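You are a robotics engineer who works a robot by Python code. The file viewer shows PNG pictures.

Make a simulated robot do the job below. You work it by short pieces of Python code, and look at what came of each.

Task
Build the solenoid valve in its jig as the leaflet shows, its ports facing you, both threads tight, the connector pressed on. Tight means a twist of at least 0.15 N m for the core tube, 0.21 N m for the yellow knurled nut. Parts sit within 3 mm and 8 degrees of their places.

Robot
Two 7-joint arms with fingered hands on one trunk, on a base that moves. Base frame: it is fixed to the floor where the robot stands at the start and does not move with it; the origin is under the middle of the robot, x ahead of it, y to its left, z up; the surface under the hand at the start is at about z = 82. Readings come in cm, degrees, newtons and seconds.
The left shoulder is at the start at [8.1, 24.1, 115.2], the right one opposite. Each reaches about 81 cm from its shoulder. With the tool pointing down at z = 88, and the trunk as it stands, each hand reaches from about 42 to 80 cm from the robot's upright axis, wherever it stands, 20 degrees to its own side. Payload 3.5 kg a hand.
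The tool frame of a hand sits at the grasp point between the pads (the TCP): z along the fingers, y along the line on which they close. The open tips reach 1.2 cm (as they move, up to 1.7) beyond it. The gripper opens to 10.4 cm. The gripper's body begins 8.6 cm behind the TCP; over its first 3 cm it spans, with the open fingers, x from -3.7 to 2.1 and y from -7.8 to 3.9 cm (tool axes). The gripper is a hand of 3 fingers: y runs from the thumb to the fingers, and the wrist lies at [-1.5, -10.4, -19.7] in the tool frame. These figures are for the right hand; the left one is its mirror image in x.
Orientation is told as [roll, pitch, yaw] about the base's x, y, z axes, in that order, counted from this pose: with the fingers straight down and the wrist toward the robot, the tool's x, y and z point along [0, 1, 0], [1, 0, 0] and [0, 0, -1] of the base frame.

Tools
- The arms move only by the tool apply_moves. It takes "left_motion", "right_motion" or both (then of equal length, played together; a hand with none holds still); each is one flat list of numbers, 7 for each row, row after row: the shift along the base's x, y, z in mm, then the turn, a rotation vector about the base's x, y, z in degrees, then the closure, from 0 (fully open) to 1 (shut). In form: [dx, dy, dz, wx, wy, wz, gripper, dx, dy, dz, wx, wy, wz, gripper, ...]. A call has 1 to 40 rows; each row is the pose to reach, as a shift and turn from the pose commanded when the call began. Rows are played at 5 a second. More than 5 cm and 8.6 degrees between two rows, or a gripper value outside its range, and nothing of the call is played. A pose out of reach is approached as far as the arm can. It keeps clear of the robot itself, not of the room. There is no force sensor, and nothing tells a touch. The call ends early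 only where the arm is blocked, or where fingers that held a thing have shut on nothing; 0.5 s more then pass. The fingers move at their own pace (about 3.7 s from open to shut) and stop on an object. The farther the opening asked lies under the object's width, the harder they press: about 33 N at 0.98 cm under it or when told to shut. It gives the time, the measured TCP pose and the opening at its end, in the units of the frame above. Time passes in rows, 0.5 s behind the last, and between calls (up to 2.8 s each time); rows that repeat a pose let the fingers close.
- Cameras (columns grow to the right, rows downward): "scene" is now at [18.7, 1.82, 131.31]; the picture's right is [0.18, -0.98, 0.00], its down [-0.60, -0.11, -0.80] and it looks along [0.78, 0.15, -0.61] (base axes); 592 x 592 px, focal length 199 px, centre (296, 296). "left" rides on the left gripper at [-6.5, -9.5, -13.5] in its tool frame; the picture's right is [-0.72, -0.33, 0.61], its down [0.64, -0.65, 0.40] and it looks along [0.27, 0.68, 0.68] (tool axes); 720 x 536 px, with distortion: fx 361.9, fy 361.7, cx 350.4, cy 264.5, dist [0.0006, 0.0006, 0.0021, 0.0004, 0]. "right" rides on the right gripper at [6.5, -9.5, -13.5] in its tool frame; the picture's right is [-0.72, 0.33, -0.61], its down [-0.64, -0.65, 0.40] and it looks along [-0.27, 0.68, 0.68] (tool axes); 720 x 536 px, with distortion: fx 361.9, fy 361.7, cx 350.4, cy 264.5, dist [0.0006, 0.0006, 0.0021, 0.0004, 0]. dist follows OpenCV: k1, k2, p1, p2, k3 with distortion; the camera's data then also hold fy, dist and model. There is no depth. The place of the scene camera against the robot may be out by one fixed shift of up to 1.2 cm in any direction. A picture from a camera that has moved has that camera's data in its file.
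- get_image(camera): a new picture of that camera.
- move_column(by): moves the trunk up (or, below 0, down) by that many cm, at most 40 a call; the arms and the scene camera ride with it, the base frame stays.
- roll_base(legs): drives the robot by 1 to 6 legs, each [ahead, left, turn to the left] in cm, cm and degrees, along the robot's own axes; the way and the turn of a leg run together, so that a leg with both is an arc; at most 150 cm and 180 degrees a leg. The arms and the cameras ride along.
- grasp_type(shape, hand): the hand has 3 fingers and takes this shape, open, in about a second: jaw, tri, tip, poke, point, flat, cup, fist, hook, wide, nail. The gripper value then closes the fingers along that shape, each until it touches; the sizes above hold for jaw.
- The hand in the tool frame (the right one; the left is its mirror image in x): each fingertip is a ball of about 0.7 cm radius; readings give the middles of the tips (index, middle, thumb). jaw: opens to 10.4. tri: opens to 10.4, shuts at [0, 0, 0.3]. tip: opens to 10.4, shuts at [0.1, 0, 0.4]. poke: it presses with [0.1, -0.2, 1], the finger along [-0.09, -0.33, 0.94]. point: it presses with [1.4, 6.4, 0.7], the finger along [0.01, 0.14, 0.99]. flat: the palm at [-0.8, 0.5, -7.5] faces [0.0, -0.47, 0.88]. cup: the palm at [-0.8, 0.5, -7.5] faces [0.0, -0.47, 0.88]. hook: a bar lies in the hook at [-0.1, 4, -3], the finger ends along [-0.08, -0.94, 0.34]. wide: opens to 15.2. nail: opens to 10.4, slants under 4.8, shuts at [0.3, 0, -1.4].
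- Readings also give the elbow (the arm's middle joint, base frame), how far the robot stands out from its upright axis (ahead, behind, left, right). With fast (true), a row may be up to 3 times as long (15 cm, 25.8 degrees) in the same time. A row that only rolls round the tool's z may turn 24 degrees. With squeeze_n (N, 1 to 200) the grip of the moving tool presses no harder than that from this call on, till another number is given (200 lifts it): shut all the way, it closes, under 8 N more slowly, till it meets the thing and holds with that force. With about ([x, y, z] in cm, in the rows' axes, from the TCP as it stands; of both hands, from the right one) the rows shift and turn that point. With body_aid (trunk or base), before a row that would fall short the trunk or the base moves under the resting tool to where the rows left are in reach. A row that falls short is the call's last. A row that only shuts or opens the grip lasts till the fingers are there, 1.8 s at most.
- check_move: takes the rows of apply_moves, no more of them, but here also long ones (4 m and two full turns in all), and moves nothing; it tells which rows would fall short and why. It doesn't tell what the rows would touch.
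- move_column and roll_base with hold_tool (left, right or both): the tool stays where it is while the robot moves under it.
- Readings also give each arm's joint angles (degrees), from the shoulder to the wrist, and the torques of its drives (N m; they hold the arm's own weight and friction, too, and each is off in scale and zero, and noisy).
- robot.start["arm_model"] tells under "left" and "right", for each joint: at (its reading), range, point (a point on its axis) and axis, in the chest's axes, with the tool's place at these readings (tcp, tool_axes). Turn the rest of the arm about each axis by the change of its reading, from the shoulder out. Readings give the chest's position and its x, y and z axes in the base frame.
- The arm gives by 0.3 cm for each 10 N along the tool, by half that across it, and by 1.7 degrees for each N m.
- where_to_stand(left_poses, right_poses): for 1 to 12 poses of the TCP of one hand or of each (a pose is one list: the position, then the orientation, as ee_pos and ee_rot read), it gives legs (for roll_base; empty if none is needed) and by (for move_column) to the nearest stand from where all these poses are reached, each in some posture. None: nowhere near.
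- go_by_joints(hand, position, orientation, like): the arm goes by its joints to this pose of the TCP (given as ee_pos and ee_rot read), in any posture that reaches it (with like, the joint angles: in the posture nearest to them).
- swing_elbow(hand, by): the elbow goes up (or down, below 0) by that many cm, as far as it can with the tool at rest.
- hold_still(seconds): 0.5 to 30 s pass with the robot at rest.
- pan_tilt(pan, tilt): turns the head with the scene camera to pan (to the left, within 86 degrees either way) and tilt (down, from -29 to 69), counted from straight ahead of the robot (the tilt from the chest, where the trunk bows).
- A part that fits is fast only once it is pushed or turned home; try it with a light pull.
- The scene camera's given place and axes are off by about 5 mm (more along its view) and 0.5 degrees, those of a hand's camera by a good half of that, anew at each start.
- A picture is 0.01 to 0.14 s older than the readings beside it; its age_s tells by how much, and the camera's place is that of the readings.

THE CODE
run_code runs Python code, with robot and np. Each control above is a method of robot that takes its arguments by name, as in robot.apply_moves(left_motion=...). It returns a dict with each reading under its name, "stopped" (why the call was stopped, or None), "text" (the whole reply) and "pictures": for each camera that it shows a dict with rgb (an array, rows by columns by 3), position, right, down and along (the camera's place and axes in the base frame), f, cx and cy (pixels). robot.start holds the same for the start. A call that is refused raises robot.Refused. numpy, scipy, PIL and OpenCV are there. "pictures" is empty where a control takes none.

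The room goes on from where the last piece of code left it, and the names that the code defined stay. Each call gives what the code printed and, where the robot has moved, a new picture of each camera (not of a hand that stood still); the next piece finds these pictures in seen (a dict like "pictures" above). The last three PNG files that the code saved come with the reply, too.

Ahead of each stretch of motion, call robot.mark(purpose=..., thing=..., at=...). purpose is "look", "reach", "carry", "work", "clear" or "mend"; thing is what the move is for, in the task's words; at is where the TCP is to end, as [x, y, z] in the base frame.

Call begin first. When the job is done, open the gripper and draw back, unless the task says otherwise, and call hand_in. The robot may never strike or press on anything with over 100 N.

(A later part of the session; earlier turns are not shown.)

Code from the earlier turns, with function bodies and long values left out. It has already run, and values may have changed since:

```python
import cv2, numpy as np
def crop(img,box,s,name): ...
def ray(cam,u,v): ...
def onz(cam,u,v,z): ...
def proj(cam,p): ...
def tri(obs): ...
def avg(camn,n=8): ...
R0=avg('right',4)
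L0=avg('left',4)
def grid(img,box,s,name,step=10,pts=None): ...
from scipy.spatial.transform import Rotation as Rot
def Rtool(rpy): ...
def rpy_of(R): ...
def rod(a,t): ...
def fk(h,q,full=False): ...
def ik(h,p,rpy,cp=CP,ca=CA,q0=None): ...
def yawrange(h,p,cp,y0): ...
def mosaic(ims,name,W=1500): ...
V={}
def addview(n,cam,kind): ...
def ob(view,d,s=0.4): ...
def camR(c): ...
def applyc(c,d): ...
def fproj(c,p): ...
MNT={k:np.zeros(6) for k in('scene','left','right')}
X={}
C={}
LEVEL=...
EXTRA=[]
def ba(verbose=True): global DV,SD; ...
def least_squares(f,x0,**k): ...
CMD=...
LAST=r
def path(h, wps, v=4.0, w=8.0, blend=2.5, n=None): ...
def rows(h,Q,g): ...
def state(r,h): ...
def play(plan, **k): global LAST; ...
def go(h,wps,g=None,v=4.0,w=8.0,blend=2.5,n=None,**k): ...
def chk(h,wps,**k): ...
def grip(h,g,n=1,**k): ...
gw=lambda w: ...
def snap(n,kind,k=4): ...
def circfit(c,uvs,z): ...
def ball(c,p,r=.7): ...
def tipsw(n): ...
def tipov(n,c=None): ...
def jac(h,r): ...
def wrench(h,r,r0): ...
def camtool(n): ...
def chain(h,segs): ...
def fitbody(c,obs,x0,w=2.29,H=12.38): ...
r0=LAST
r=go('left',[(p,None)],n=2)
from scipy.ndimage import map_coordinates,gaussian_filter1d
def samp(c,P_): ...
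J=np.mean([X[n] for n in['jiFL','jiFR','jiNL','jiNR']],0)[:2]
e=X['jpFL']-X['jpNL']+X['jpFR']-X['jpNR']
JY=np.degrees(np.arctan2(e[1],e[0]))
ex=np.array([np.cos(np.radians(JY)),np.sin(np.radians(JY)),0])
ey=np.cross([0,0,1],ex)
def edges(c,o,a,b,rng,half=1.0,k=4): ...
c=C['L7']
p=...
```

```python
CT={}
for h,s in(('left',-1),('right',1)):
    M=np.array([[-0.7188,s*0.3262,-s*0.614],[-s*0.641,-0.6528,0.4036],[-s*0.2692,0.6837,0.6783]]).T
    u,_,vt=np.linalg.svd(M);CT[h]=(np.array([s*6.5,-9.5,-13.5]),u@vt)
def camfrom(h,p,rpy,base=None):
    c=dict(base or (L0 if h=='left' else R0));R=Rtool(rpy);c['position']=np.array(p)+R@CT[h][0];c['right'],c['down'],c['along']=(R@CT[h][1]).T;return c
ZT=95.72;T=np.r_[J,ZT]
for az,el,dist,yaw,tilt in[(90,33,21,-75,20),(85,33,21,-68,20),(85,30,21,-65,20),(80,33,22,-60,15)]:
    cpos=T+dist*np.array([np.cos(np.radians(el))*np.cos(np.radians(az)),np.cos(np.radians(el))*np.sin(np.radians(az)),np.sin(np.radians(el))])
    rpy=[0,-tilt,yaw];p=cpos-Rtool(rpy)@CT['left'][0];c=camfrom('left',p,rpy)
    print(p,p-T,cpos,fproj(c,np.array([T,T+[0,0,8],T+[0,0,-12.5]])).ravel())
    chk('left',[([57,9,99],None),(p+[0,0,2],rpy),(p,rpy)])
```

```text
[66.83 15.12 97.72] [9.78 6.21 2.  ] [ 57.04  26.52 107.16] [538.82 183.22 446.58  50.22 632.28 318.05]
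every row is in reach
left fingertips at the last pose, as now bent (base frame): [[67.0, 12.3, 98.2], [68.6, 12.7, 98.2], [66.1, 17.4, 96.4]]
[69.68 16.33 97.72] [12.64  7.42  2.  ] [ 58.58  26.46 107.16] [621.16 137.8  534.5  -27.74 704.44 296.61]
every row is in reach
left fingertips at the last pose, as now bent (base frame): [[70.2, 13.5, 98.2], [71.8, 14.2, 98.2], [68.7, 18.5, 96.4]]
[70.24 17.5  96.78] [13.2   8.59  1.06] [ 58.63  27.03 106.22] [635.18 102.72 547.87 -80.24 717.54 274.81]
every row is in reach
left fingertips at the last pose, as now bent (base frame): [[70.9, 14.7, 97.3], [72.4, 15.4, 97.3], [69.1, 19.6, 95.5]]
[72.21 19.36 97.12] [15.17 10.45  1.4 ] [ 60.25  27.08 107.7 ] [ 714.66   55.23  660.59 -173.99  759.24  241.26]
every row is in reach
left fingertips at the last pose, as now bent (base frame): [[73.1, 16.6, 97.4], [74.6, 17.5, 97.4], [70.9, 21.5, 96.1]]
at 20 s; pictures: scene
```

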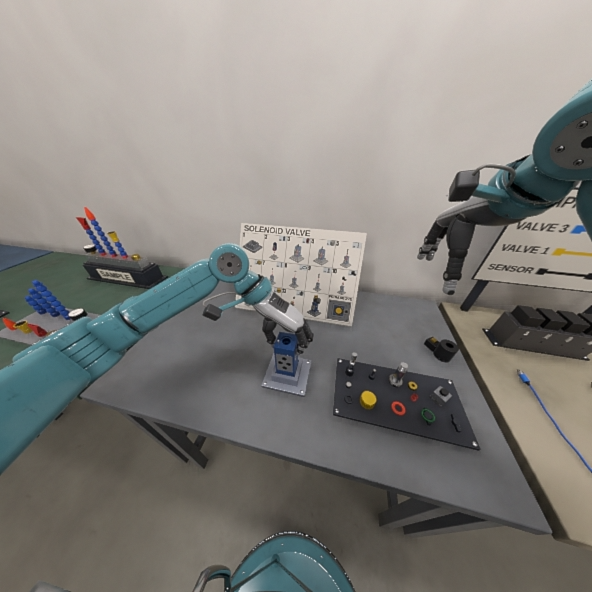

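```python
LV=(np.array([66.83,15.3,97.75]),[0,-20,-76])
robot.mark(purpose='clear',thing='valve body',at=list(LV[0]))
p=np.array([56.96,9.04,93.55])
Q,ns=chain('left',[([(p,None)],dict(n=5)),([(p+[0.3,0,3.5],None),(p+[5,0.8,4.6],[0,-8,-87]),LV],dict(v=3))])
g=np.full(len(Q),gw(6.2))
r=play({'left':(Q,g)})
snap('L9','left')
for n in['spring','cap','spool','bush','pin','oring','tube','washer','nut','conn','tcFL']:print(n,X[n],SD[n])
sp=X['spring']
robot.mark(purpose='reach',thing='spring',at=[sp[0],sp[1],84.6])
r=go('right',[([sp[0]+.5,sp[1]-.3,96],-15),([sp[0],sp[1]+.2,88.5],-15)],g=gw(3.0),blend=5)
snap('R2','right');
```

```text
left t 22.6 cmd [66.83 15.3  97.75] [  0. -20. -76.] err [ 0.22  0.   -0.13] [ 0.1 -0.2  0.1] w 6.09 stopped None
   tips [[-0.59, 3.82, 0.41], [1.02, 3.8, 0.47], [-0.01, -3.92, 0.23]] q [66.6, 39.2, -40.0, 83.8, 101.3, -71.5, -47.2] tau [12.92, 2.01, 5.37, 2.82, 0.52, 0.61, -0.12] chest [ 16.09  -0.02 115.7 ]
spring [ 55.65 -21.67  84.46] [0.12 0.15 0.23]
cap [56.04 -6.67 83.87] [0.09 0.1  0.23]
spool [59.8  -7.04 90.82] [0.1  0.1  0.23]
bush [ 58.7  -22.24  83.67] [0.13 0.16 0.24]
pin [ 59.53 -12.64  86.22] [0.11 0.12 0.22]
oring [ 51.98 -23.54  83.82] [0.12 0.16 0.24]
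tube [ 59.29 -18.25  90.32] [0.12 0.14 0.22]
washer [ 52.75 -17.78  83.11] [0.11 0.14 0.23]
nut [ 52.9  -10.86  84.92] [0.1  0.12 0.22]
conn [ 56.61 -27.41  86.54] [0.14 0.18 0.23]
tcFL [63.94 -3.97 82.75] [0.1  0.1  0.23]
right t 24.8 cmd [ 55.65 -21.47  88.5 ] [  0.   0. -15.] err [-0.07  0.    0.16] [-0.2  0.2 -0.1] w 3.07 stopped None
   tips [[0.6, 2.17, 0.37], [-1.12, 2.27, 0.41], [0.03, -2.34, 0.29]] q [72.4, 53.5, -75.4, 133.5, 36.0, -95.7, 88.6] tau [8.85, 3.02, 4.45, 2.64, -0.51, 0.29, -0.2] chest [ 16.09  -0.01 115.67]
at 25 s; pictures: scene, right, left
```

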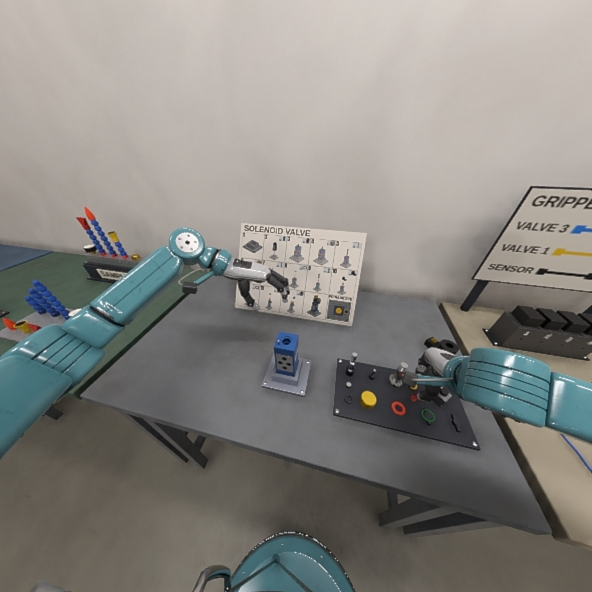

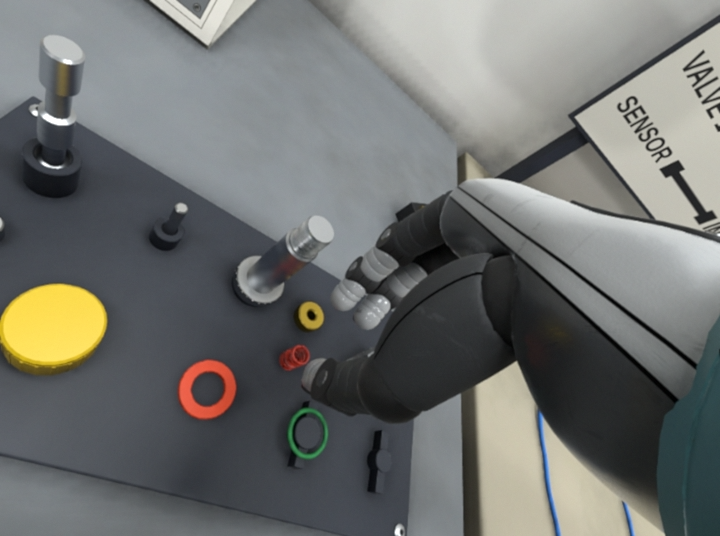

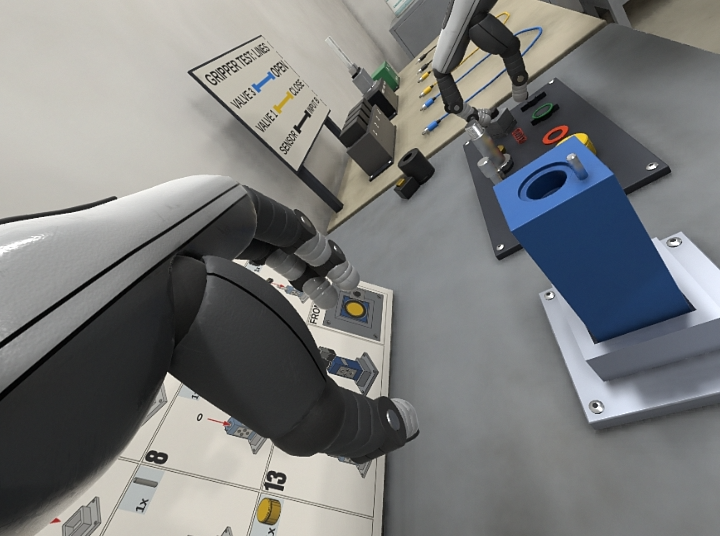

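```python
def patches(n,names,f,R=14,s=10):
    ims=[]
    for k in names:
        u,v=fproj(C[n],X[k])[0]
        if not(-3<u<C[n]['rgb'].shape[1]+3 and -3<v<C[n]['rgb'].shape[0]+3): continue
        im=grid(C[n]['rgb'],(u-R,v-R,u+R,v+R),s,None,5,[u,v]);cv2.putText(im,k,(40,im.shape[0]-6),0,.55,(0,255,0),1);ims.append(im)
    mosaic(ims,f)
c=C['R2']
grid(c['rgb'],(165,200,400,480),5.5,'a.png',pts=np.vstack([tipov('R2'),fproj(c,np.array([X[k] for k in['washer','oring','tube','spring','bush','pin']]))]))
grid(c['rgb'],(0,20,230,385),4.2,'b.png',pts=fproj(c,np.array([X[k] for k in['spool','nut','pin','tcFL','trayFL','sBR']])))
patches('L9',['jigFL','jigFR','jigNR','jpFL','jpFR','jpNR','joFL','jiFL','jiNL','joNR','trayFL','trayNL','tcFL','trayNR','trayFR','sBR','coil','coilpin','g32','g22'],'c.png')
```

```text
at 25 s; pictures: a.png, b.png, c.png
```

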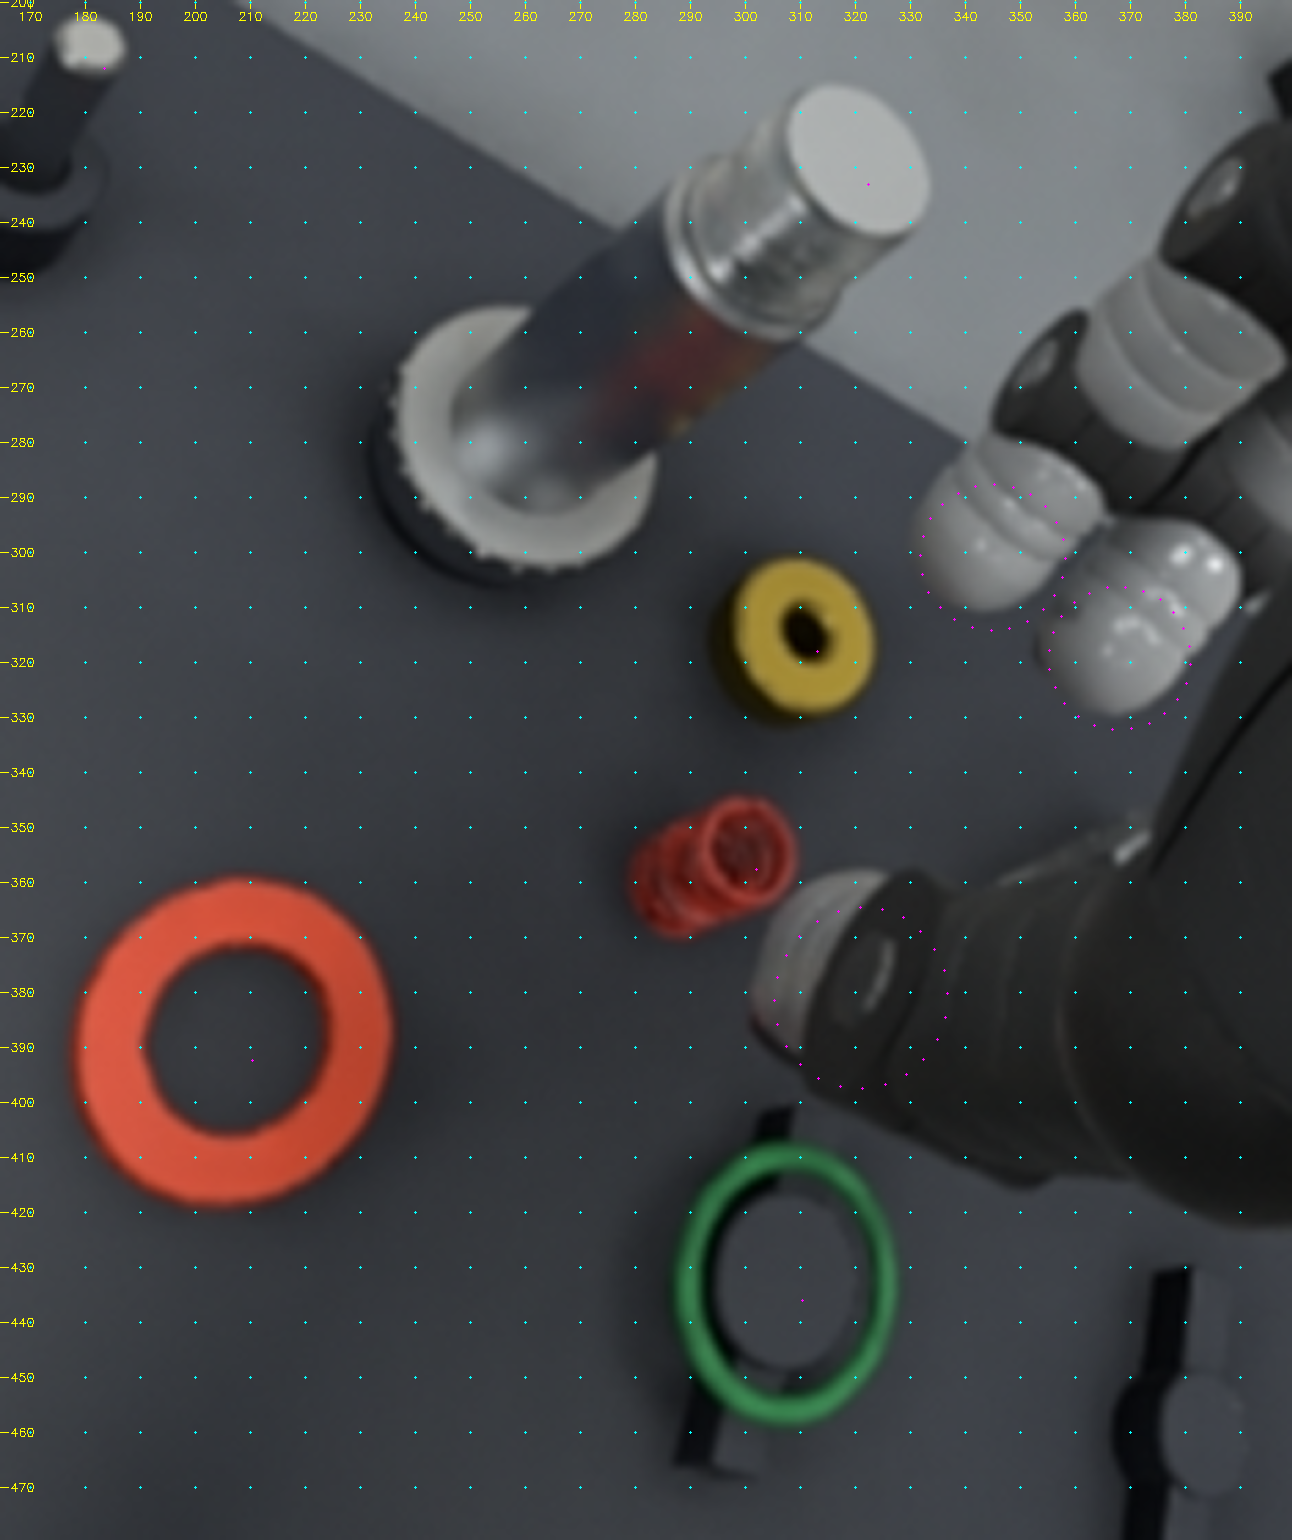

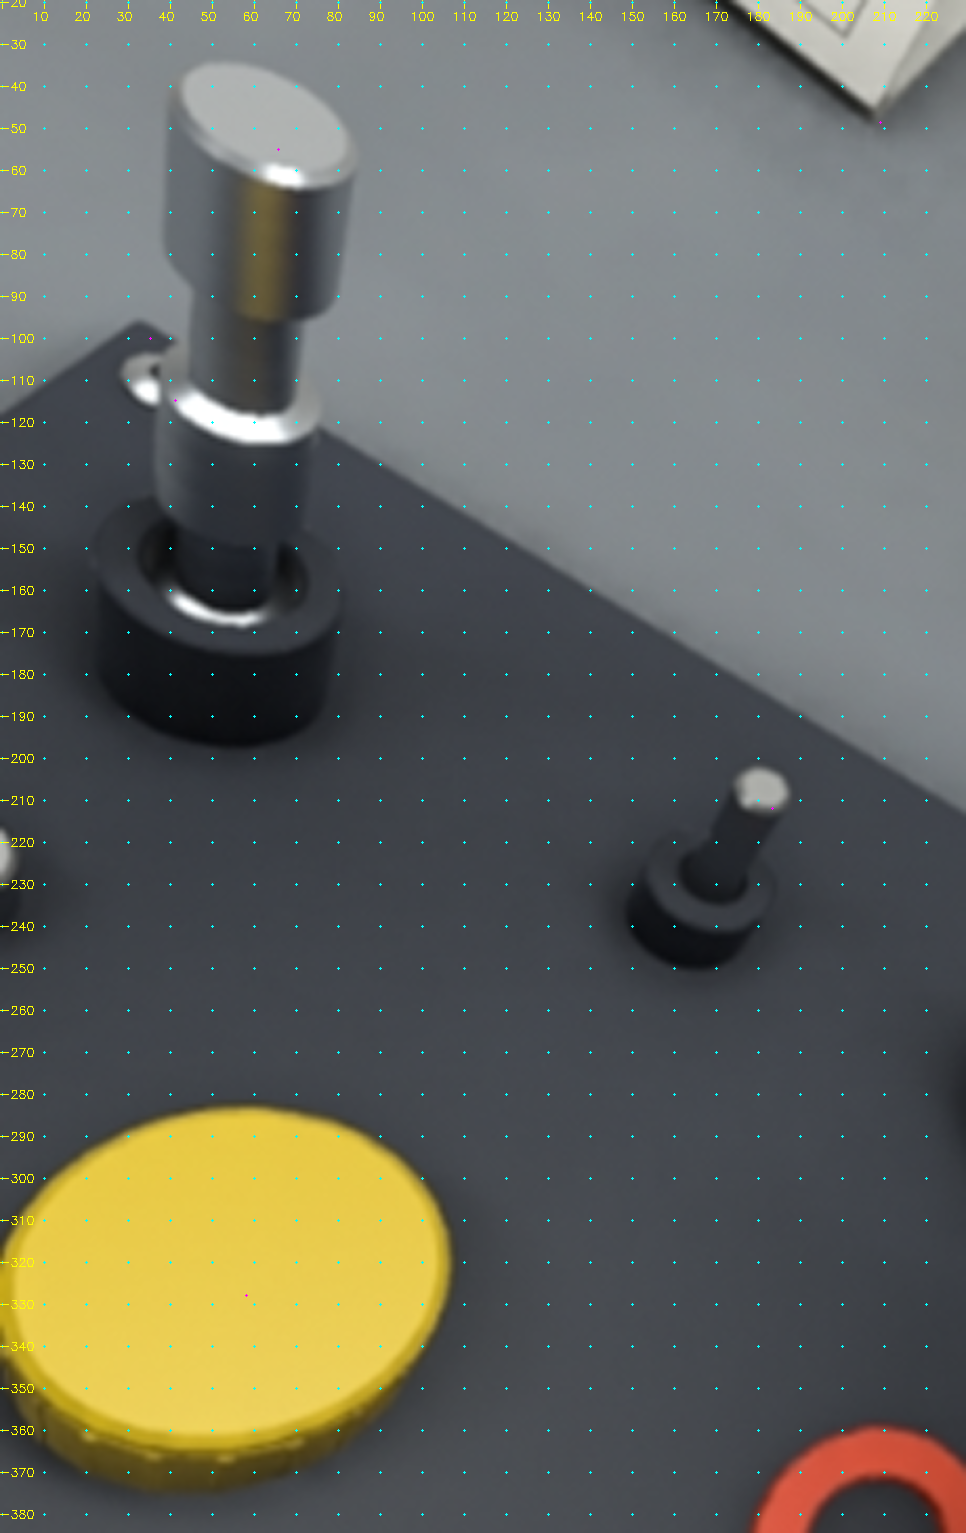

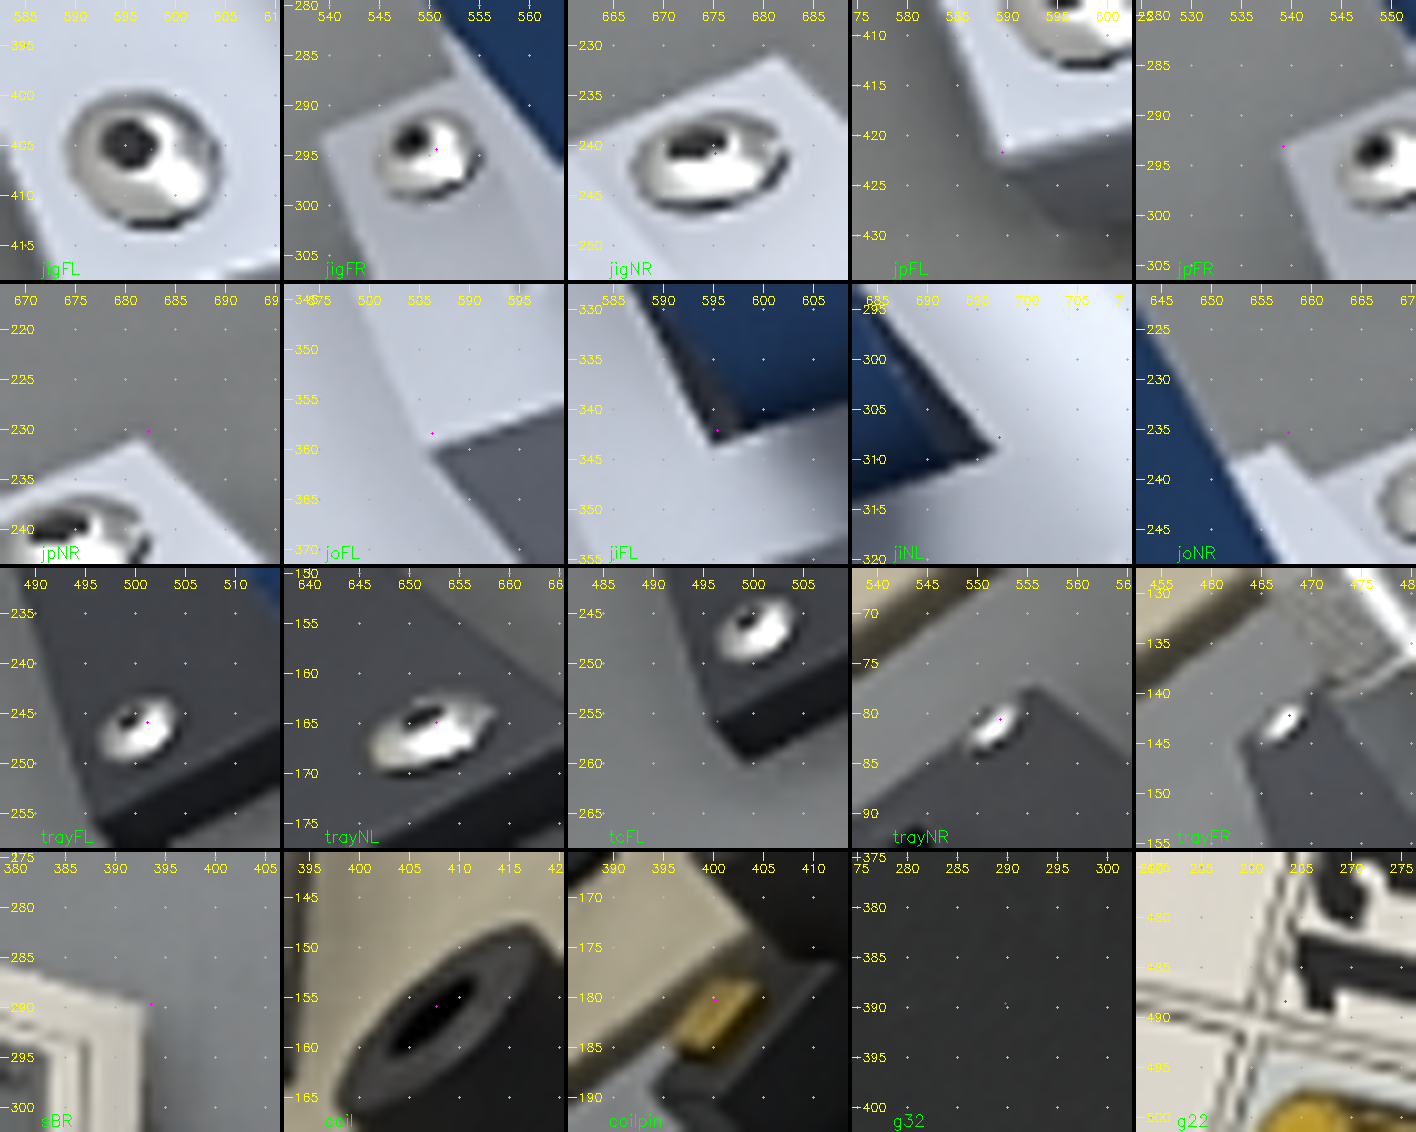

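```python
ob('L9',dict(jigFL=(596.8,406.3),jigFR=(549.7,295.3),jigNR=(674.5,241.6),jpFL=(589.2,423),jpFR=(538.5,293.3),jpNR=(681.2,230.7),joFL=(586,360.2),jiFL=(595,343.8),jiNL=(697.3,309.2),joNR=(656.4,236.1),trayFL=(500.3,246.7),trayNL=(652.2,165.9),tcFL=(495.5,256),trayNR=(551.6,81.5),trayFR=(467.2,143.1),sBR=(393,290.2),coil=(407.1,157),coilpin=(399.7,181.1),g22=(260.3,491)))
ob('R2',dict(pin=(181.2,207.2),tube=(320.7,228.4),bush=(310.8,315.1),spring=(300.9,354.1),washer=(207.3,388.8),oring=(307.6,432.7),spool=(63,46.6),nut=(55.5,322),tcFL=(32.5,95.3),sBR=(208.7,45.7)))
def fuse(n,wc=0.):
    c=V[n];h=c['kind']
    if 'raw' not in c: c['raw']=(np.array(c['position']),camR(c))
    e=camfrom(h,*c['ee']);k=camfrom(h,*c['cmd'])
    w=np.array([1,1,wc]);w=w/w.sum()
    c['position']=w[0]*c['raw'][0]+w[1]*e['position']+w[2]*k['position']
    R=Rot.from_matrix([c['raw'][1],camR(e),camR(k)]).mean(w).as_matrix();c['right'],c['down'],c['along']=R.T
    c['sig']=[.05,.05,.05,.06,.06,.06];C[n]=applyc(c,MNT[h])
for n,p,o in(('L0',[50.26,26.19,108.26],[-.1,.1,0]),('R0',[54.02,-17.4,112.74],[0,0,0]),('L1',[60.26,26.14,108.18],[-.1,.1,0]),('R1',[63.83,-17.56,112.71],[0,0,-.1])):
    V[n]['ee']=V[n]['cmd']=(np.array(p),np.array(o,float))
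for n in V:
    if 'ee' in V[n]:
        print(n,camtool(n)[0],camtool(n)[1]);fuse(n)
TIPO=[('right',[0.6,2.17,0.37],(343.7,297.7)),('right',[-1.12,2.27,0.41],(367,316.3)),('left',[-0.63,2.39,0.36],(357.3,298)),('left',[1.14,2.37,0.42],(334.3,317.3)),('left',[-0.58,4.37,0.44],(344.3,271)),('left',[1.13,4.53,0.42],(322.5,289))]
def toolcam(h,m=None):
    c=dict(L0 if h=='left' else R0);c['position']=CT[h][0];c['right'],c['down'],c['along']=CT[h][1].T;return applyc(c,(MNT if m is None else m)[h])
_tc={}
def tipres(m,g):
    key=(m['left'].tobytes(),m['right'].tobytes(),len(TIPO))
    if key not in _tc: _tc[key]=np.concatenate([(fproj(toolcam(h,m),np.array(p))[0]-uv)/1.8 for h,p,uv in TIPO])
    return _tc[key]
EXTRA[:]=[tipres]
ba()
print(tipres(MNT,None)*1.8)
for n in['spring','cap','spool','bush','pin','oring','tube','washer','nut','conn','tcFL','coil','coilpin']:print(n,X[n],SD[n])
grid(C['L9']['rgb'],(485,130,625,240),10,'a.png',5)
grid(C['R2']['rgb'],(270,295,330,380),14,'b.png',5)
```

```text
L0 [ -6.51  -9.52 -13.35] [ -6.51  -9.52 -13.35]
L1 [ -6.47  -9.46 -13.45] [ -6.47  -9.46 -13.45]
R0 [  6.5   -9.58 -13.44] [  6.5   -9.58 -13.44]
R1 [  6.59  -9.39 -13.33] [  6.59  -9.39 -13.33]
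L2 [ -6.39  -9.52 -13.43] [ -6.41  -9.32 -13.64]
L3 [ -6.4   -9.53 -13.43] [ -6.43  -9.51 -13.44]
L4 [ -6.54  -9.51 -13.4 ] [ -6.56  -9.51 -13.39]
L5 [ -6.37  -9.39 -13.37] [ -6.45  -9.4  -13.36]
L6 [ -6.47  -9.69 -13.66] [ -6.6   -9.43 -13.59]
L7 [ -6.53  -9.41 -13.46] [ -6.58  -9.24 -13.99]
L8 [ -6.52  -9.52 -13.38] [ -6.63  -9.3  -14.23]
L9 [ -6.5   -9.45 -13.63] [ -6.33  -9.48 -13.44]
R2 [  6.61  -9.51 -13.38] [  6.66  -9.51 -13.55]
scene [ 0.38  0.49  0.52 -0.41  0.17  0.07] [0.14 0.15 0.09 0.15 0.13 0.1 ]
left [ 0.1  -0.04  0.53 -0.01 -0.17 -0.34] [0.05 0.04 0.05 0.08 0.07 0.07]
right [-0.05  0.03 -0.08  0.06 -0.22 -0.11] [0.07 0.06 0.08 0.1  0.12 0.09]
S0 rms 0.24 [ 0.01  0.   -0.    0.    0.01 -0.  ] []
S1 rms 0.33 [-0.01  0.    0.   -0.01 -0.01  0.01] []
L0 rms 0.45 [-0.08  0.   -0.    0.01 -0.07 -0.  ] [('g32', 1.6)]
L1 rms 0.27 [-0.06  0.02 -0.01 -0.02 -0.05  0.02] []
R0 rms 0.25 [-0.02 -0.    0.02 -0.02  0.    0.02] []
R1 rms 0.31 [ 0.01 -0.04 -0.04  0.02 -0.02  0.01] []
L2 rms 0.08 [ 0.02  0.   -0.01  0.    0.01 -0.01] []
L3 rms 0.17 [-0.03 -0.02  0.    0.01 -0.02 -0.02] []
L4 rms 0.51 [ 0.08  0.   -0.02  0.01  0.08  0.02] []
L6 rms 0.23 [-0.01  0.    0.04 -0.02 -0.03 -0.01] []
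L7 rms 0.20 [ 0.03  0.04 -0.01 -0.03 -0.   -0.03] []
L9 rms 0.24 [ 0.03 -0.03  0.03  0.04  0.06  0.01] []
R2 rms 0.25 [ 0.02  0.04  0.01  0.01  0.01 -0.04] []
[-0.01  0.04 -0.14  0.02 -0.01 -1.73 -0.61  0.22  1.26  0.71  0.34 -0.31]
spring [ 55.7  -21.63  84.4 ] [0.07 0.08 0.1 ]
cap [56.1  -6.65 83.79] [0.06 0.06 0.1 ]
spool [59.81 -7.04 90.83] [0.06 0.05 0.08]
bush [ 58.75 -22.18  83.55] [0.07 0.08 0.11]
pin [ 59.58 -12.61  86.15] [0.06 0.06 0.09]
oring [ 52.04 -23.46  83.72] [0.07 0.09 0.11]
tube [ 59.33 -18.21  90.25] [0.07 0.07 0.09]
washer [ 52.8  -17.71  83.02] [0.06 0.07 0.11]
nut [ 52.98 -10.84  84.83] [0.05 0.06 0.09]
conn [ 56.66 -27.34  86.45] [0.08 0.1  0.11]
tcFL [63.96 -3.95 82.74] [0.06 0.05 0.09]
coil [ 70.62 -33.52  86.85] [0.12 0.13 0.12]
coilpin [ 73.74 -31.44  85.03] [0.12 0.12 0.13]
at 25 s; pictures: a.png, b.png
```

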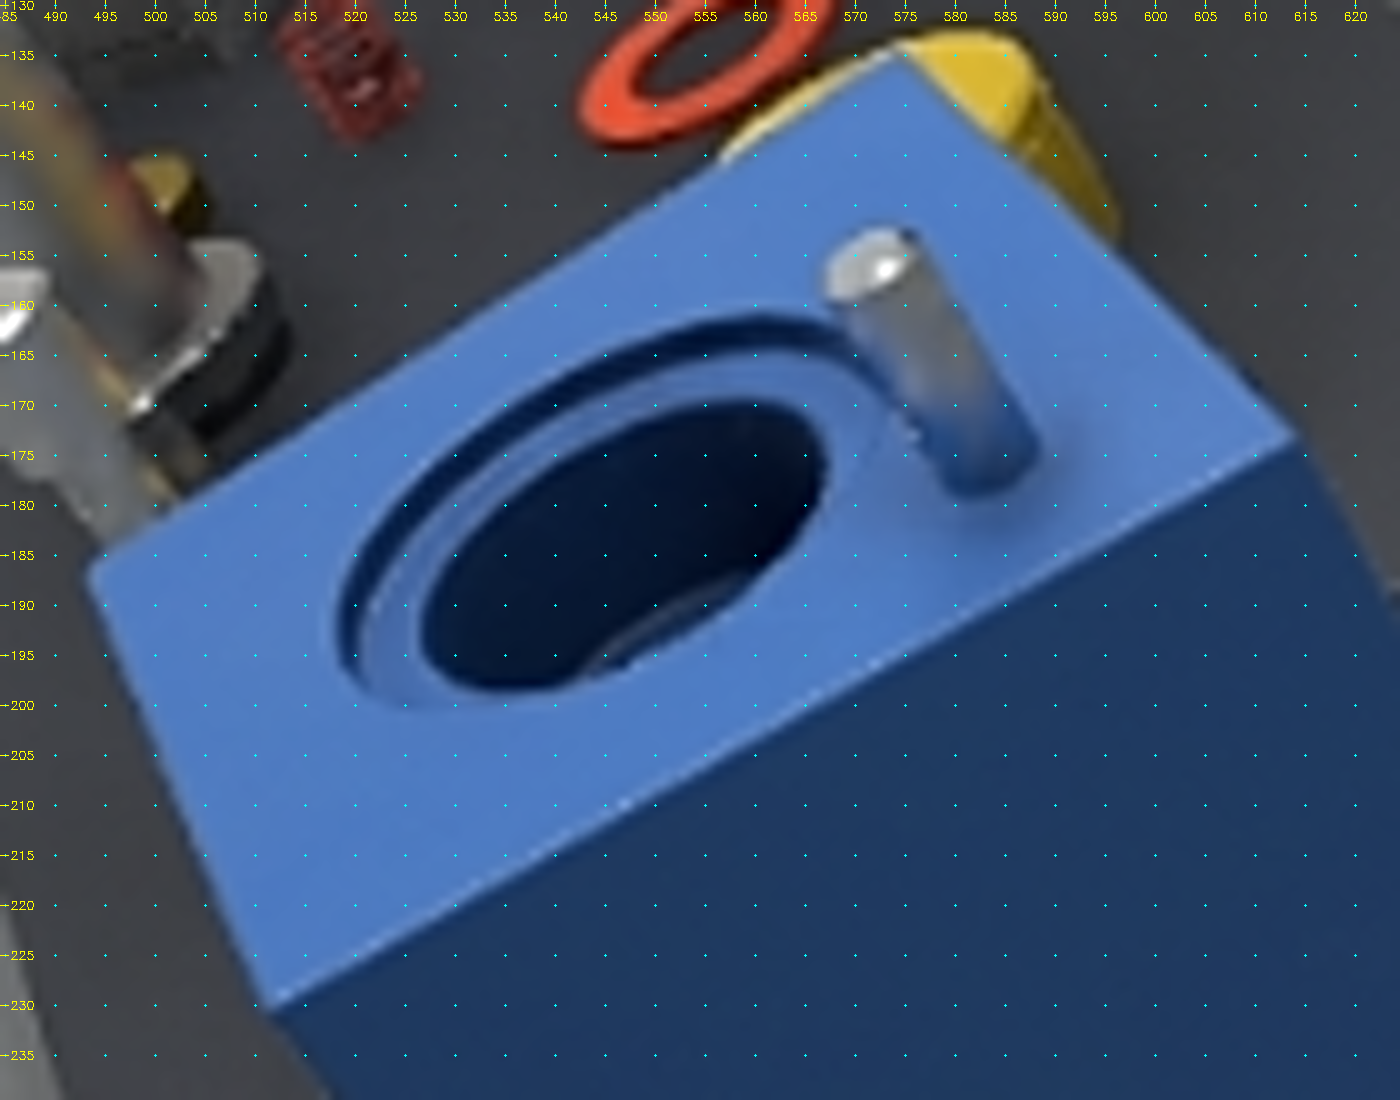

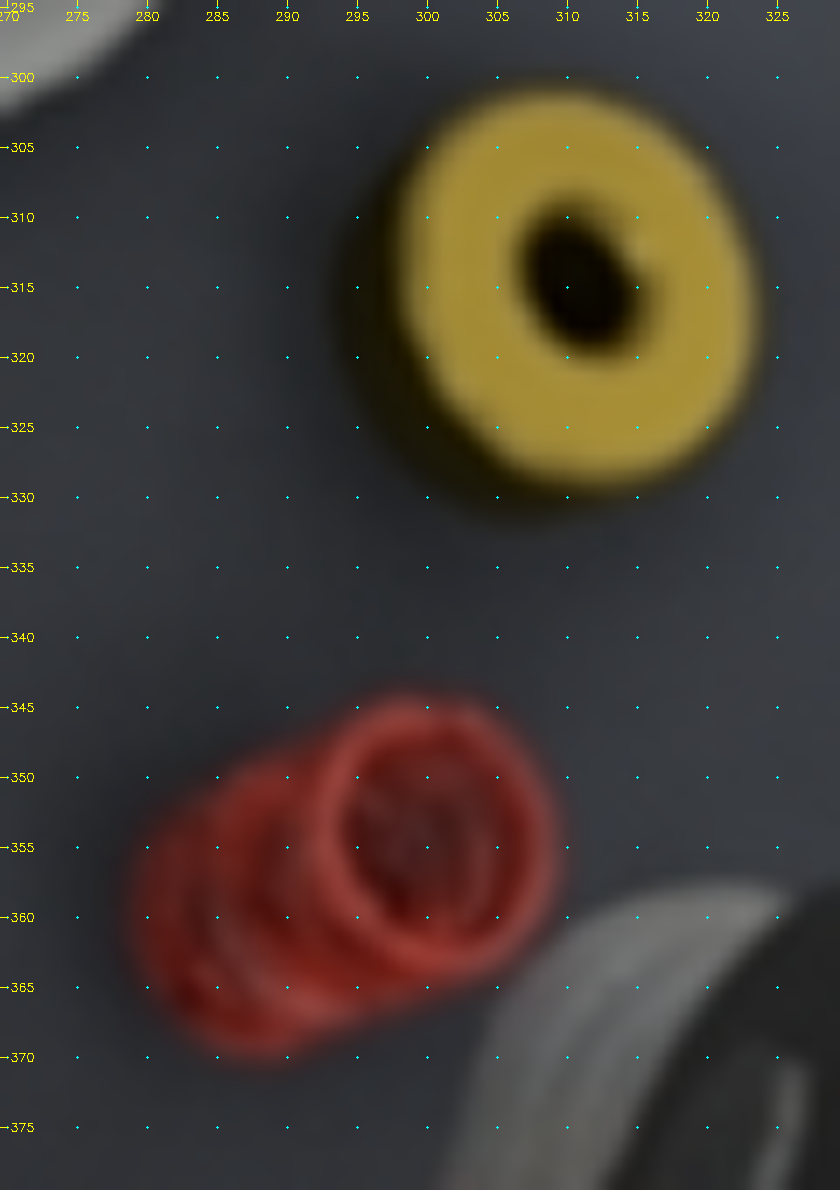

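```python
J=np.mean([X[n] for n in['jiFL','jiFR','jiNL','jiNR']],0)[:2]
TC=dict(tFR=(492.8,186.3),tFL=(511,230.8),tNL=(614.3,173),tNR=(574.2,134.2));ob('L9',TC)
LEVEL.append(list(TC))
c=C['L9']
for z in(95.3,95.5,95.7,95.9):
    p=np.array([onz(c,*uv,z) for uv in TC.values()]);print(z,p.mean(0)[:2]-J,np.linalg.norm(p-np.roll(p,1,0),axis=1))
print(J,X['bT1'][2]-X['bB1'][2],X['bB1'],X['jpFL'],X['jiFL'])
c=C['R2']
print('spring',circfit(c,[(292,353),(294.5,346.3),(300,344),(306,347),(309.6,355),(307.5,361.7),(301.5,364.3),(295,361.3)],X['spring'][2]),circfit(c,[(278.7,360),(281,353),(281.5,366.5),(288,370.3),(292,369)],82.8))
print('bush',circfit(c,[(298,313),(301,304.5),(309,300.8),(318.5,305),(323.7,316),(321,325),(312.5,329.3),(302.5,324.3)],X['bush'][2]),circfit(c,[(306,314),(310,308.8),(315.8,315),(312,320.3)],X['bush'][2]))
print('washer',circfit(c,[(178,390),(208,359),(236,387),(205,419)],X['washer'][2]),circfit(c,[(190.7,389),(208,371),(225,387),(207,406)],X['washer'][2]))
print('oring',circfit(c,[(287.5,432),(307,407),(327.5,433),(308,458.5)],X['oring'][2]),circfit(c,[(291.8,432),(307,411.5),(323.3,433),(308,454)],X['oring'][2]))
print('tube',circfit(c,[(307.7,225),(317,215),(333.6,232),(325,242)],X['tube'][2]),[(z,circfit(c,[(236.5,275),(255,255.3),(284,284),(265,302.7),(244,292)],z)) for z in(83.8,84.1)])
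print('pin',circfit(c,[(175,206),(180,202.2),(187.2,208),(182,212.7)],X['pin'][2]),[(z,circfit(c,[(153.5,227),(170,241),(184,231),(162,218.3)],z)) for z in(83.6,83.9)])
print('spool',circfit(c,[(40.5,42),(53,34.3),(84.3,56),(72,64)],X['spool'][2]-.1),[(z,circfit(c,[(22.5,152),(58,175),(80.7,162),(35,138)],z)) for z in(84.6,84.9)])
print('nut',circfit(c,[(0,320),(57,283),(106.7,320),(50,364.5)],X['nut'][2]-.1))
print('cap',circfit(C['L6'],[(377.4,250),(384,243.8),(387.3,247.5),(381,254)],X['cap'][2]),circfit(C['R0'],[(88.5,334),(96.5,327.6),(103,333),(95,339.5)],X['cap'][2]))
```

```text
95.3 [ 0.   -0.41] [4.67 4.69 4.67 4.68]
95.5 [ 0.01 -0.1 ] [4.58 4.61 4.59 4.6 ]
95.7 [0.02 0.21] [4.5  4.53 4.51 4.51]
95.9 [0.03 0.52] [4.42 4.45 4.43 4.43]
[57.1  8.9] 12.372484931775332 [54.9  36.88 82.31] [62.31 14.1  82.9 ] [59.69 11.27 85.61]
spring (array([ 55.71, -21.65]), 0.574, 0.007) (array([ 55.75, -21.7 ]), 0.591, 0.009)
bush (array([ 58.77, -22.18]), 0.954, 0.017) (array([ 58.78, -22.16]), 0.376, 0.006)
washer (array([ 52.84, -17.74]), 1.422, 0.004) (array([ 52.83, -17.74]), 0.836, 0.003)
oring (array([ 52.08, -23.47]), 1.264, 0.002) (array([ 52.07, -23.46]), 1.02, 0.022)
tube (array([ 59.35, -18.23]), 0.732, 0.01) [(83.8, (array([ 59.41, -18.26]), 1.518, 0.015)), (84.1, (array([ 59.23, -18.17]), 1.493, 0.015))]
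pin (array([ 59.57, -12.61]), 0.288, 0.006) [(83.6, (array([ 59.76, -12.64]), 0.734, 0.025)), (83.9, (array([ 59.57, -12.64]), 0.722, 0.024))]
spool (array([59.81, -7.05]), 0.593, 0.012) [(84.6, (array([59.9 , -6.99]), 1.023, 0.001)), (84.9, (array([59.7 , -7.09]), 1.005, 0.001))]
nut (array([ 53.03, -10.87]), 1.613, 0.005)
cap (array([56.1 , -6.65]), 0.576, 0.014) (array([56.1 , -6.66]), 0.593, 0.005)
at 25 s; pictures: none, as the robot has not moved
```

```python
def circ(p,r,n=36,ax=None):
    t=np.linspace(0,2*np.pi,n,endpoint=False)
    a=np.array([1.,0,0]);b=np.array([0,1.,0])
    if ax is not None:
        ax=np.array(ax,float)/np.linalg.norm(ax);a=np.cross([0,1,0],ax);a/=np.linalg.norm(a);b=np.cross(ax,a)
    return np.array(p)+r*(np.outer(np.cos(t),a)+np.outer(np.sin(t),b))
def gam(im,g=.5): return (255*(im/255.)**g).astype(np.uint8)
ZT=95.53;T=np.r_[J+[.01,-.05],ZT]
a=grid(gam(C['L2']['rgb']),(378,330,428,385),14,None,5)
b=grid(gam(C['L3']['rgb']),(305,290,355,352),14,None,5)
mosaic([a,b],'a.png')
def topview(c,ctr,half=2.5,ppc=120):
    s=np.arange(-half,half,1/ppc);Pw=np.array(ctr)+(-s[:,None,None])*np.array([1,0,0])+(-s[None,:,None])*np.array([0,1,0])
    im=samp(c,Pw).astype(np.uint8).copy();m=len(s)//2
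    for k in range(-int(half*2),int(half*2)+1):
        for l in range(-int(half*2),int(half*2)+1): cv2.circle(im,(m+int(k*ppc/2),m+int(l*ppc/2)),2 if k==l==0 else 1,(0,255,255),-1)
    return im
Bc=(X['bT1']+X['bT3'])/2
ims=[]
for d in(1.0,1.1,1.2,1.4):
    im=gam(topview(C['L2'],Bc-[0,0,d],1.2,200))
    for rr in(.64,.96):
        for t in np.linspace(0,6.28,40): cv2.circle(im,(int(240+rr*200*np.cos(t)),int(240+rr*200*np.sin(t))),1,(255,0,0),-1)
    ims.append(im)
mosaic(ims,'b.png',1000)
```

```text
at 25 s; pictures: a.png, b.png
```

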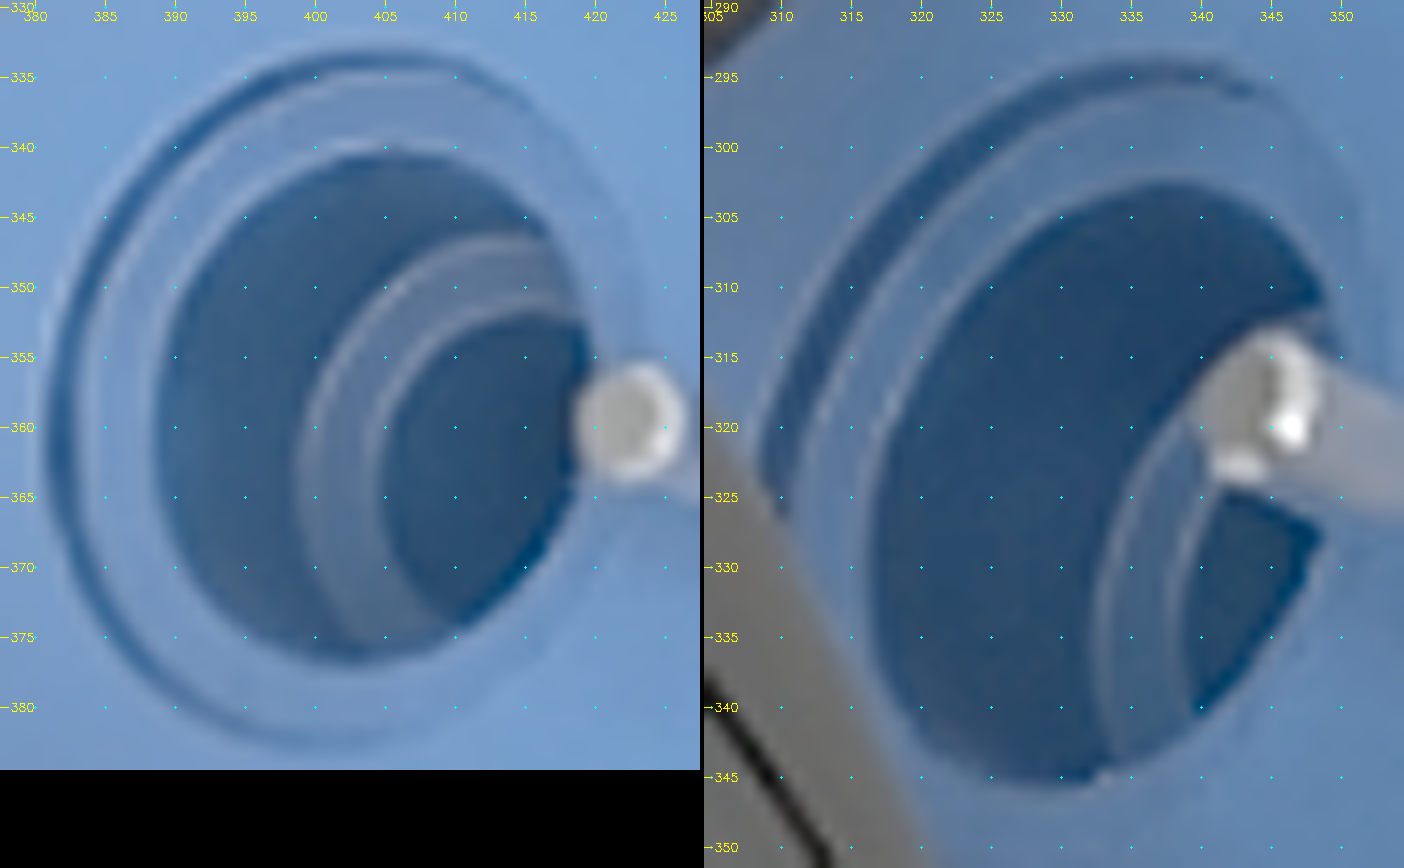

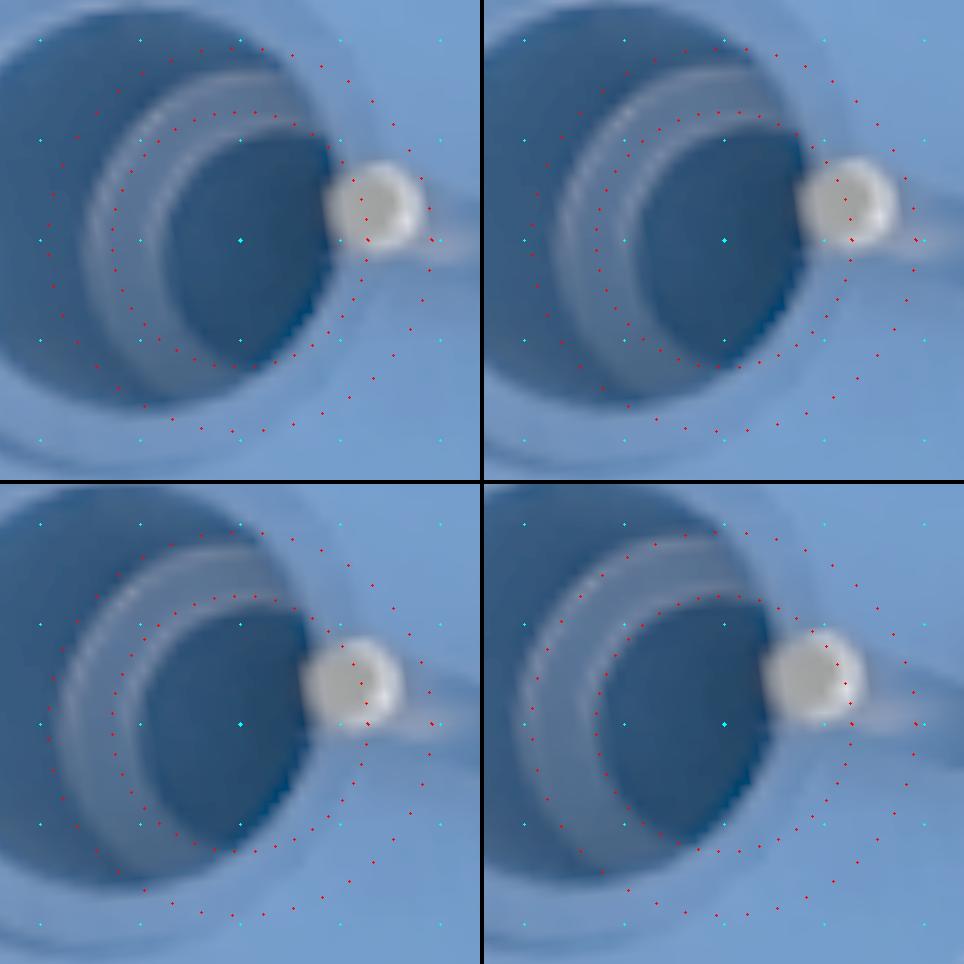

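```python
sp=np.array([55.72,-21.65,84.42])
robot.mark(purpose='reach',thing='spring',at=[sp[0],sp[1],84.6])
r=robot.grasp_type(shape='tip',hand='right');LAST=r;CMD['right']['g']=0;state(r,'right')
Rt=Rtool([0,0,-15]);p=np.r_[sp[:2],86.2]-Rt@[0.1,0,0]
r=go('right',[(p,-15)],g=gw(2.2),n=15)
snap('R3','right');fuse('R3');c=C['R3']
grid(c['rgb'],(250,250,420,430),8,'a.png',pts=np.vstack([tipov('R3'),fproj(c,circ(sp,.54,16)),fproj(c,circ(X['bush'],.92,16))]))
```

```text
right t 25.7 cmd [ 55.65 -21.47  88.5 ] [  0.   0. -15.] err [-0.07 -0.01  0.18] [-0.1  0.3 -0.1] w 9.78 stopped None
   tips [[-0.03, 5.68, 0.3], [-0.87, -0.26, -4.38], [0.03, -5.76, 0.21]] q [72.5, 53.5, -75.3, 133.6, 36.1, -95.7, 88.5] tau [9.07, 2.67, 4.65, 2.93, -0.55, 0.17, -0.19] chest [ 16.1   -0.02 115.66]
right t 30.1 cmd [ 55.69 -21.75  86.2 ] [  0.   0. -15.] err [-0.05 -0.04  0.12] [-0.2  0.3 -0.1] w 2.36 stopped None
   tips [[0.01, 1.82, 0.4], [-0.86, -0.38, -4.8], [0.02, -1.87, 0.31]] q [69.5, 53.7, -77.0, 131.9, 32.1, -92.8, 88.8] tau [8.15, 2.29, 4.58, 2.96, -0.65, 0.22, -0.16] chest [ 16.1   -0.02 115.66]
at 30 s; pictures: scene, right, a.png
```

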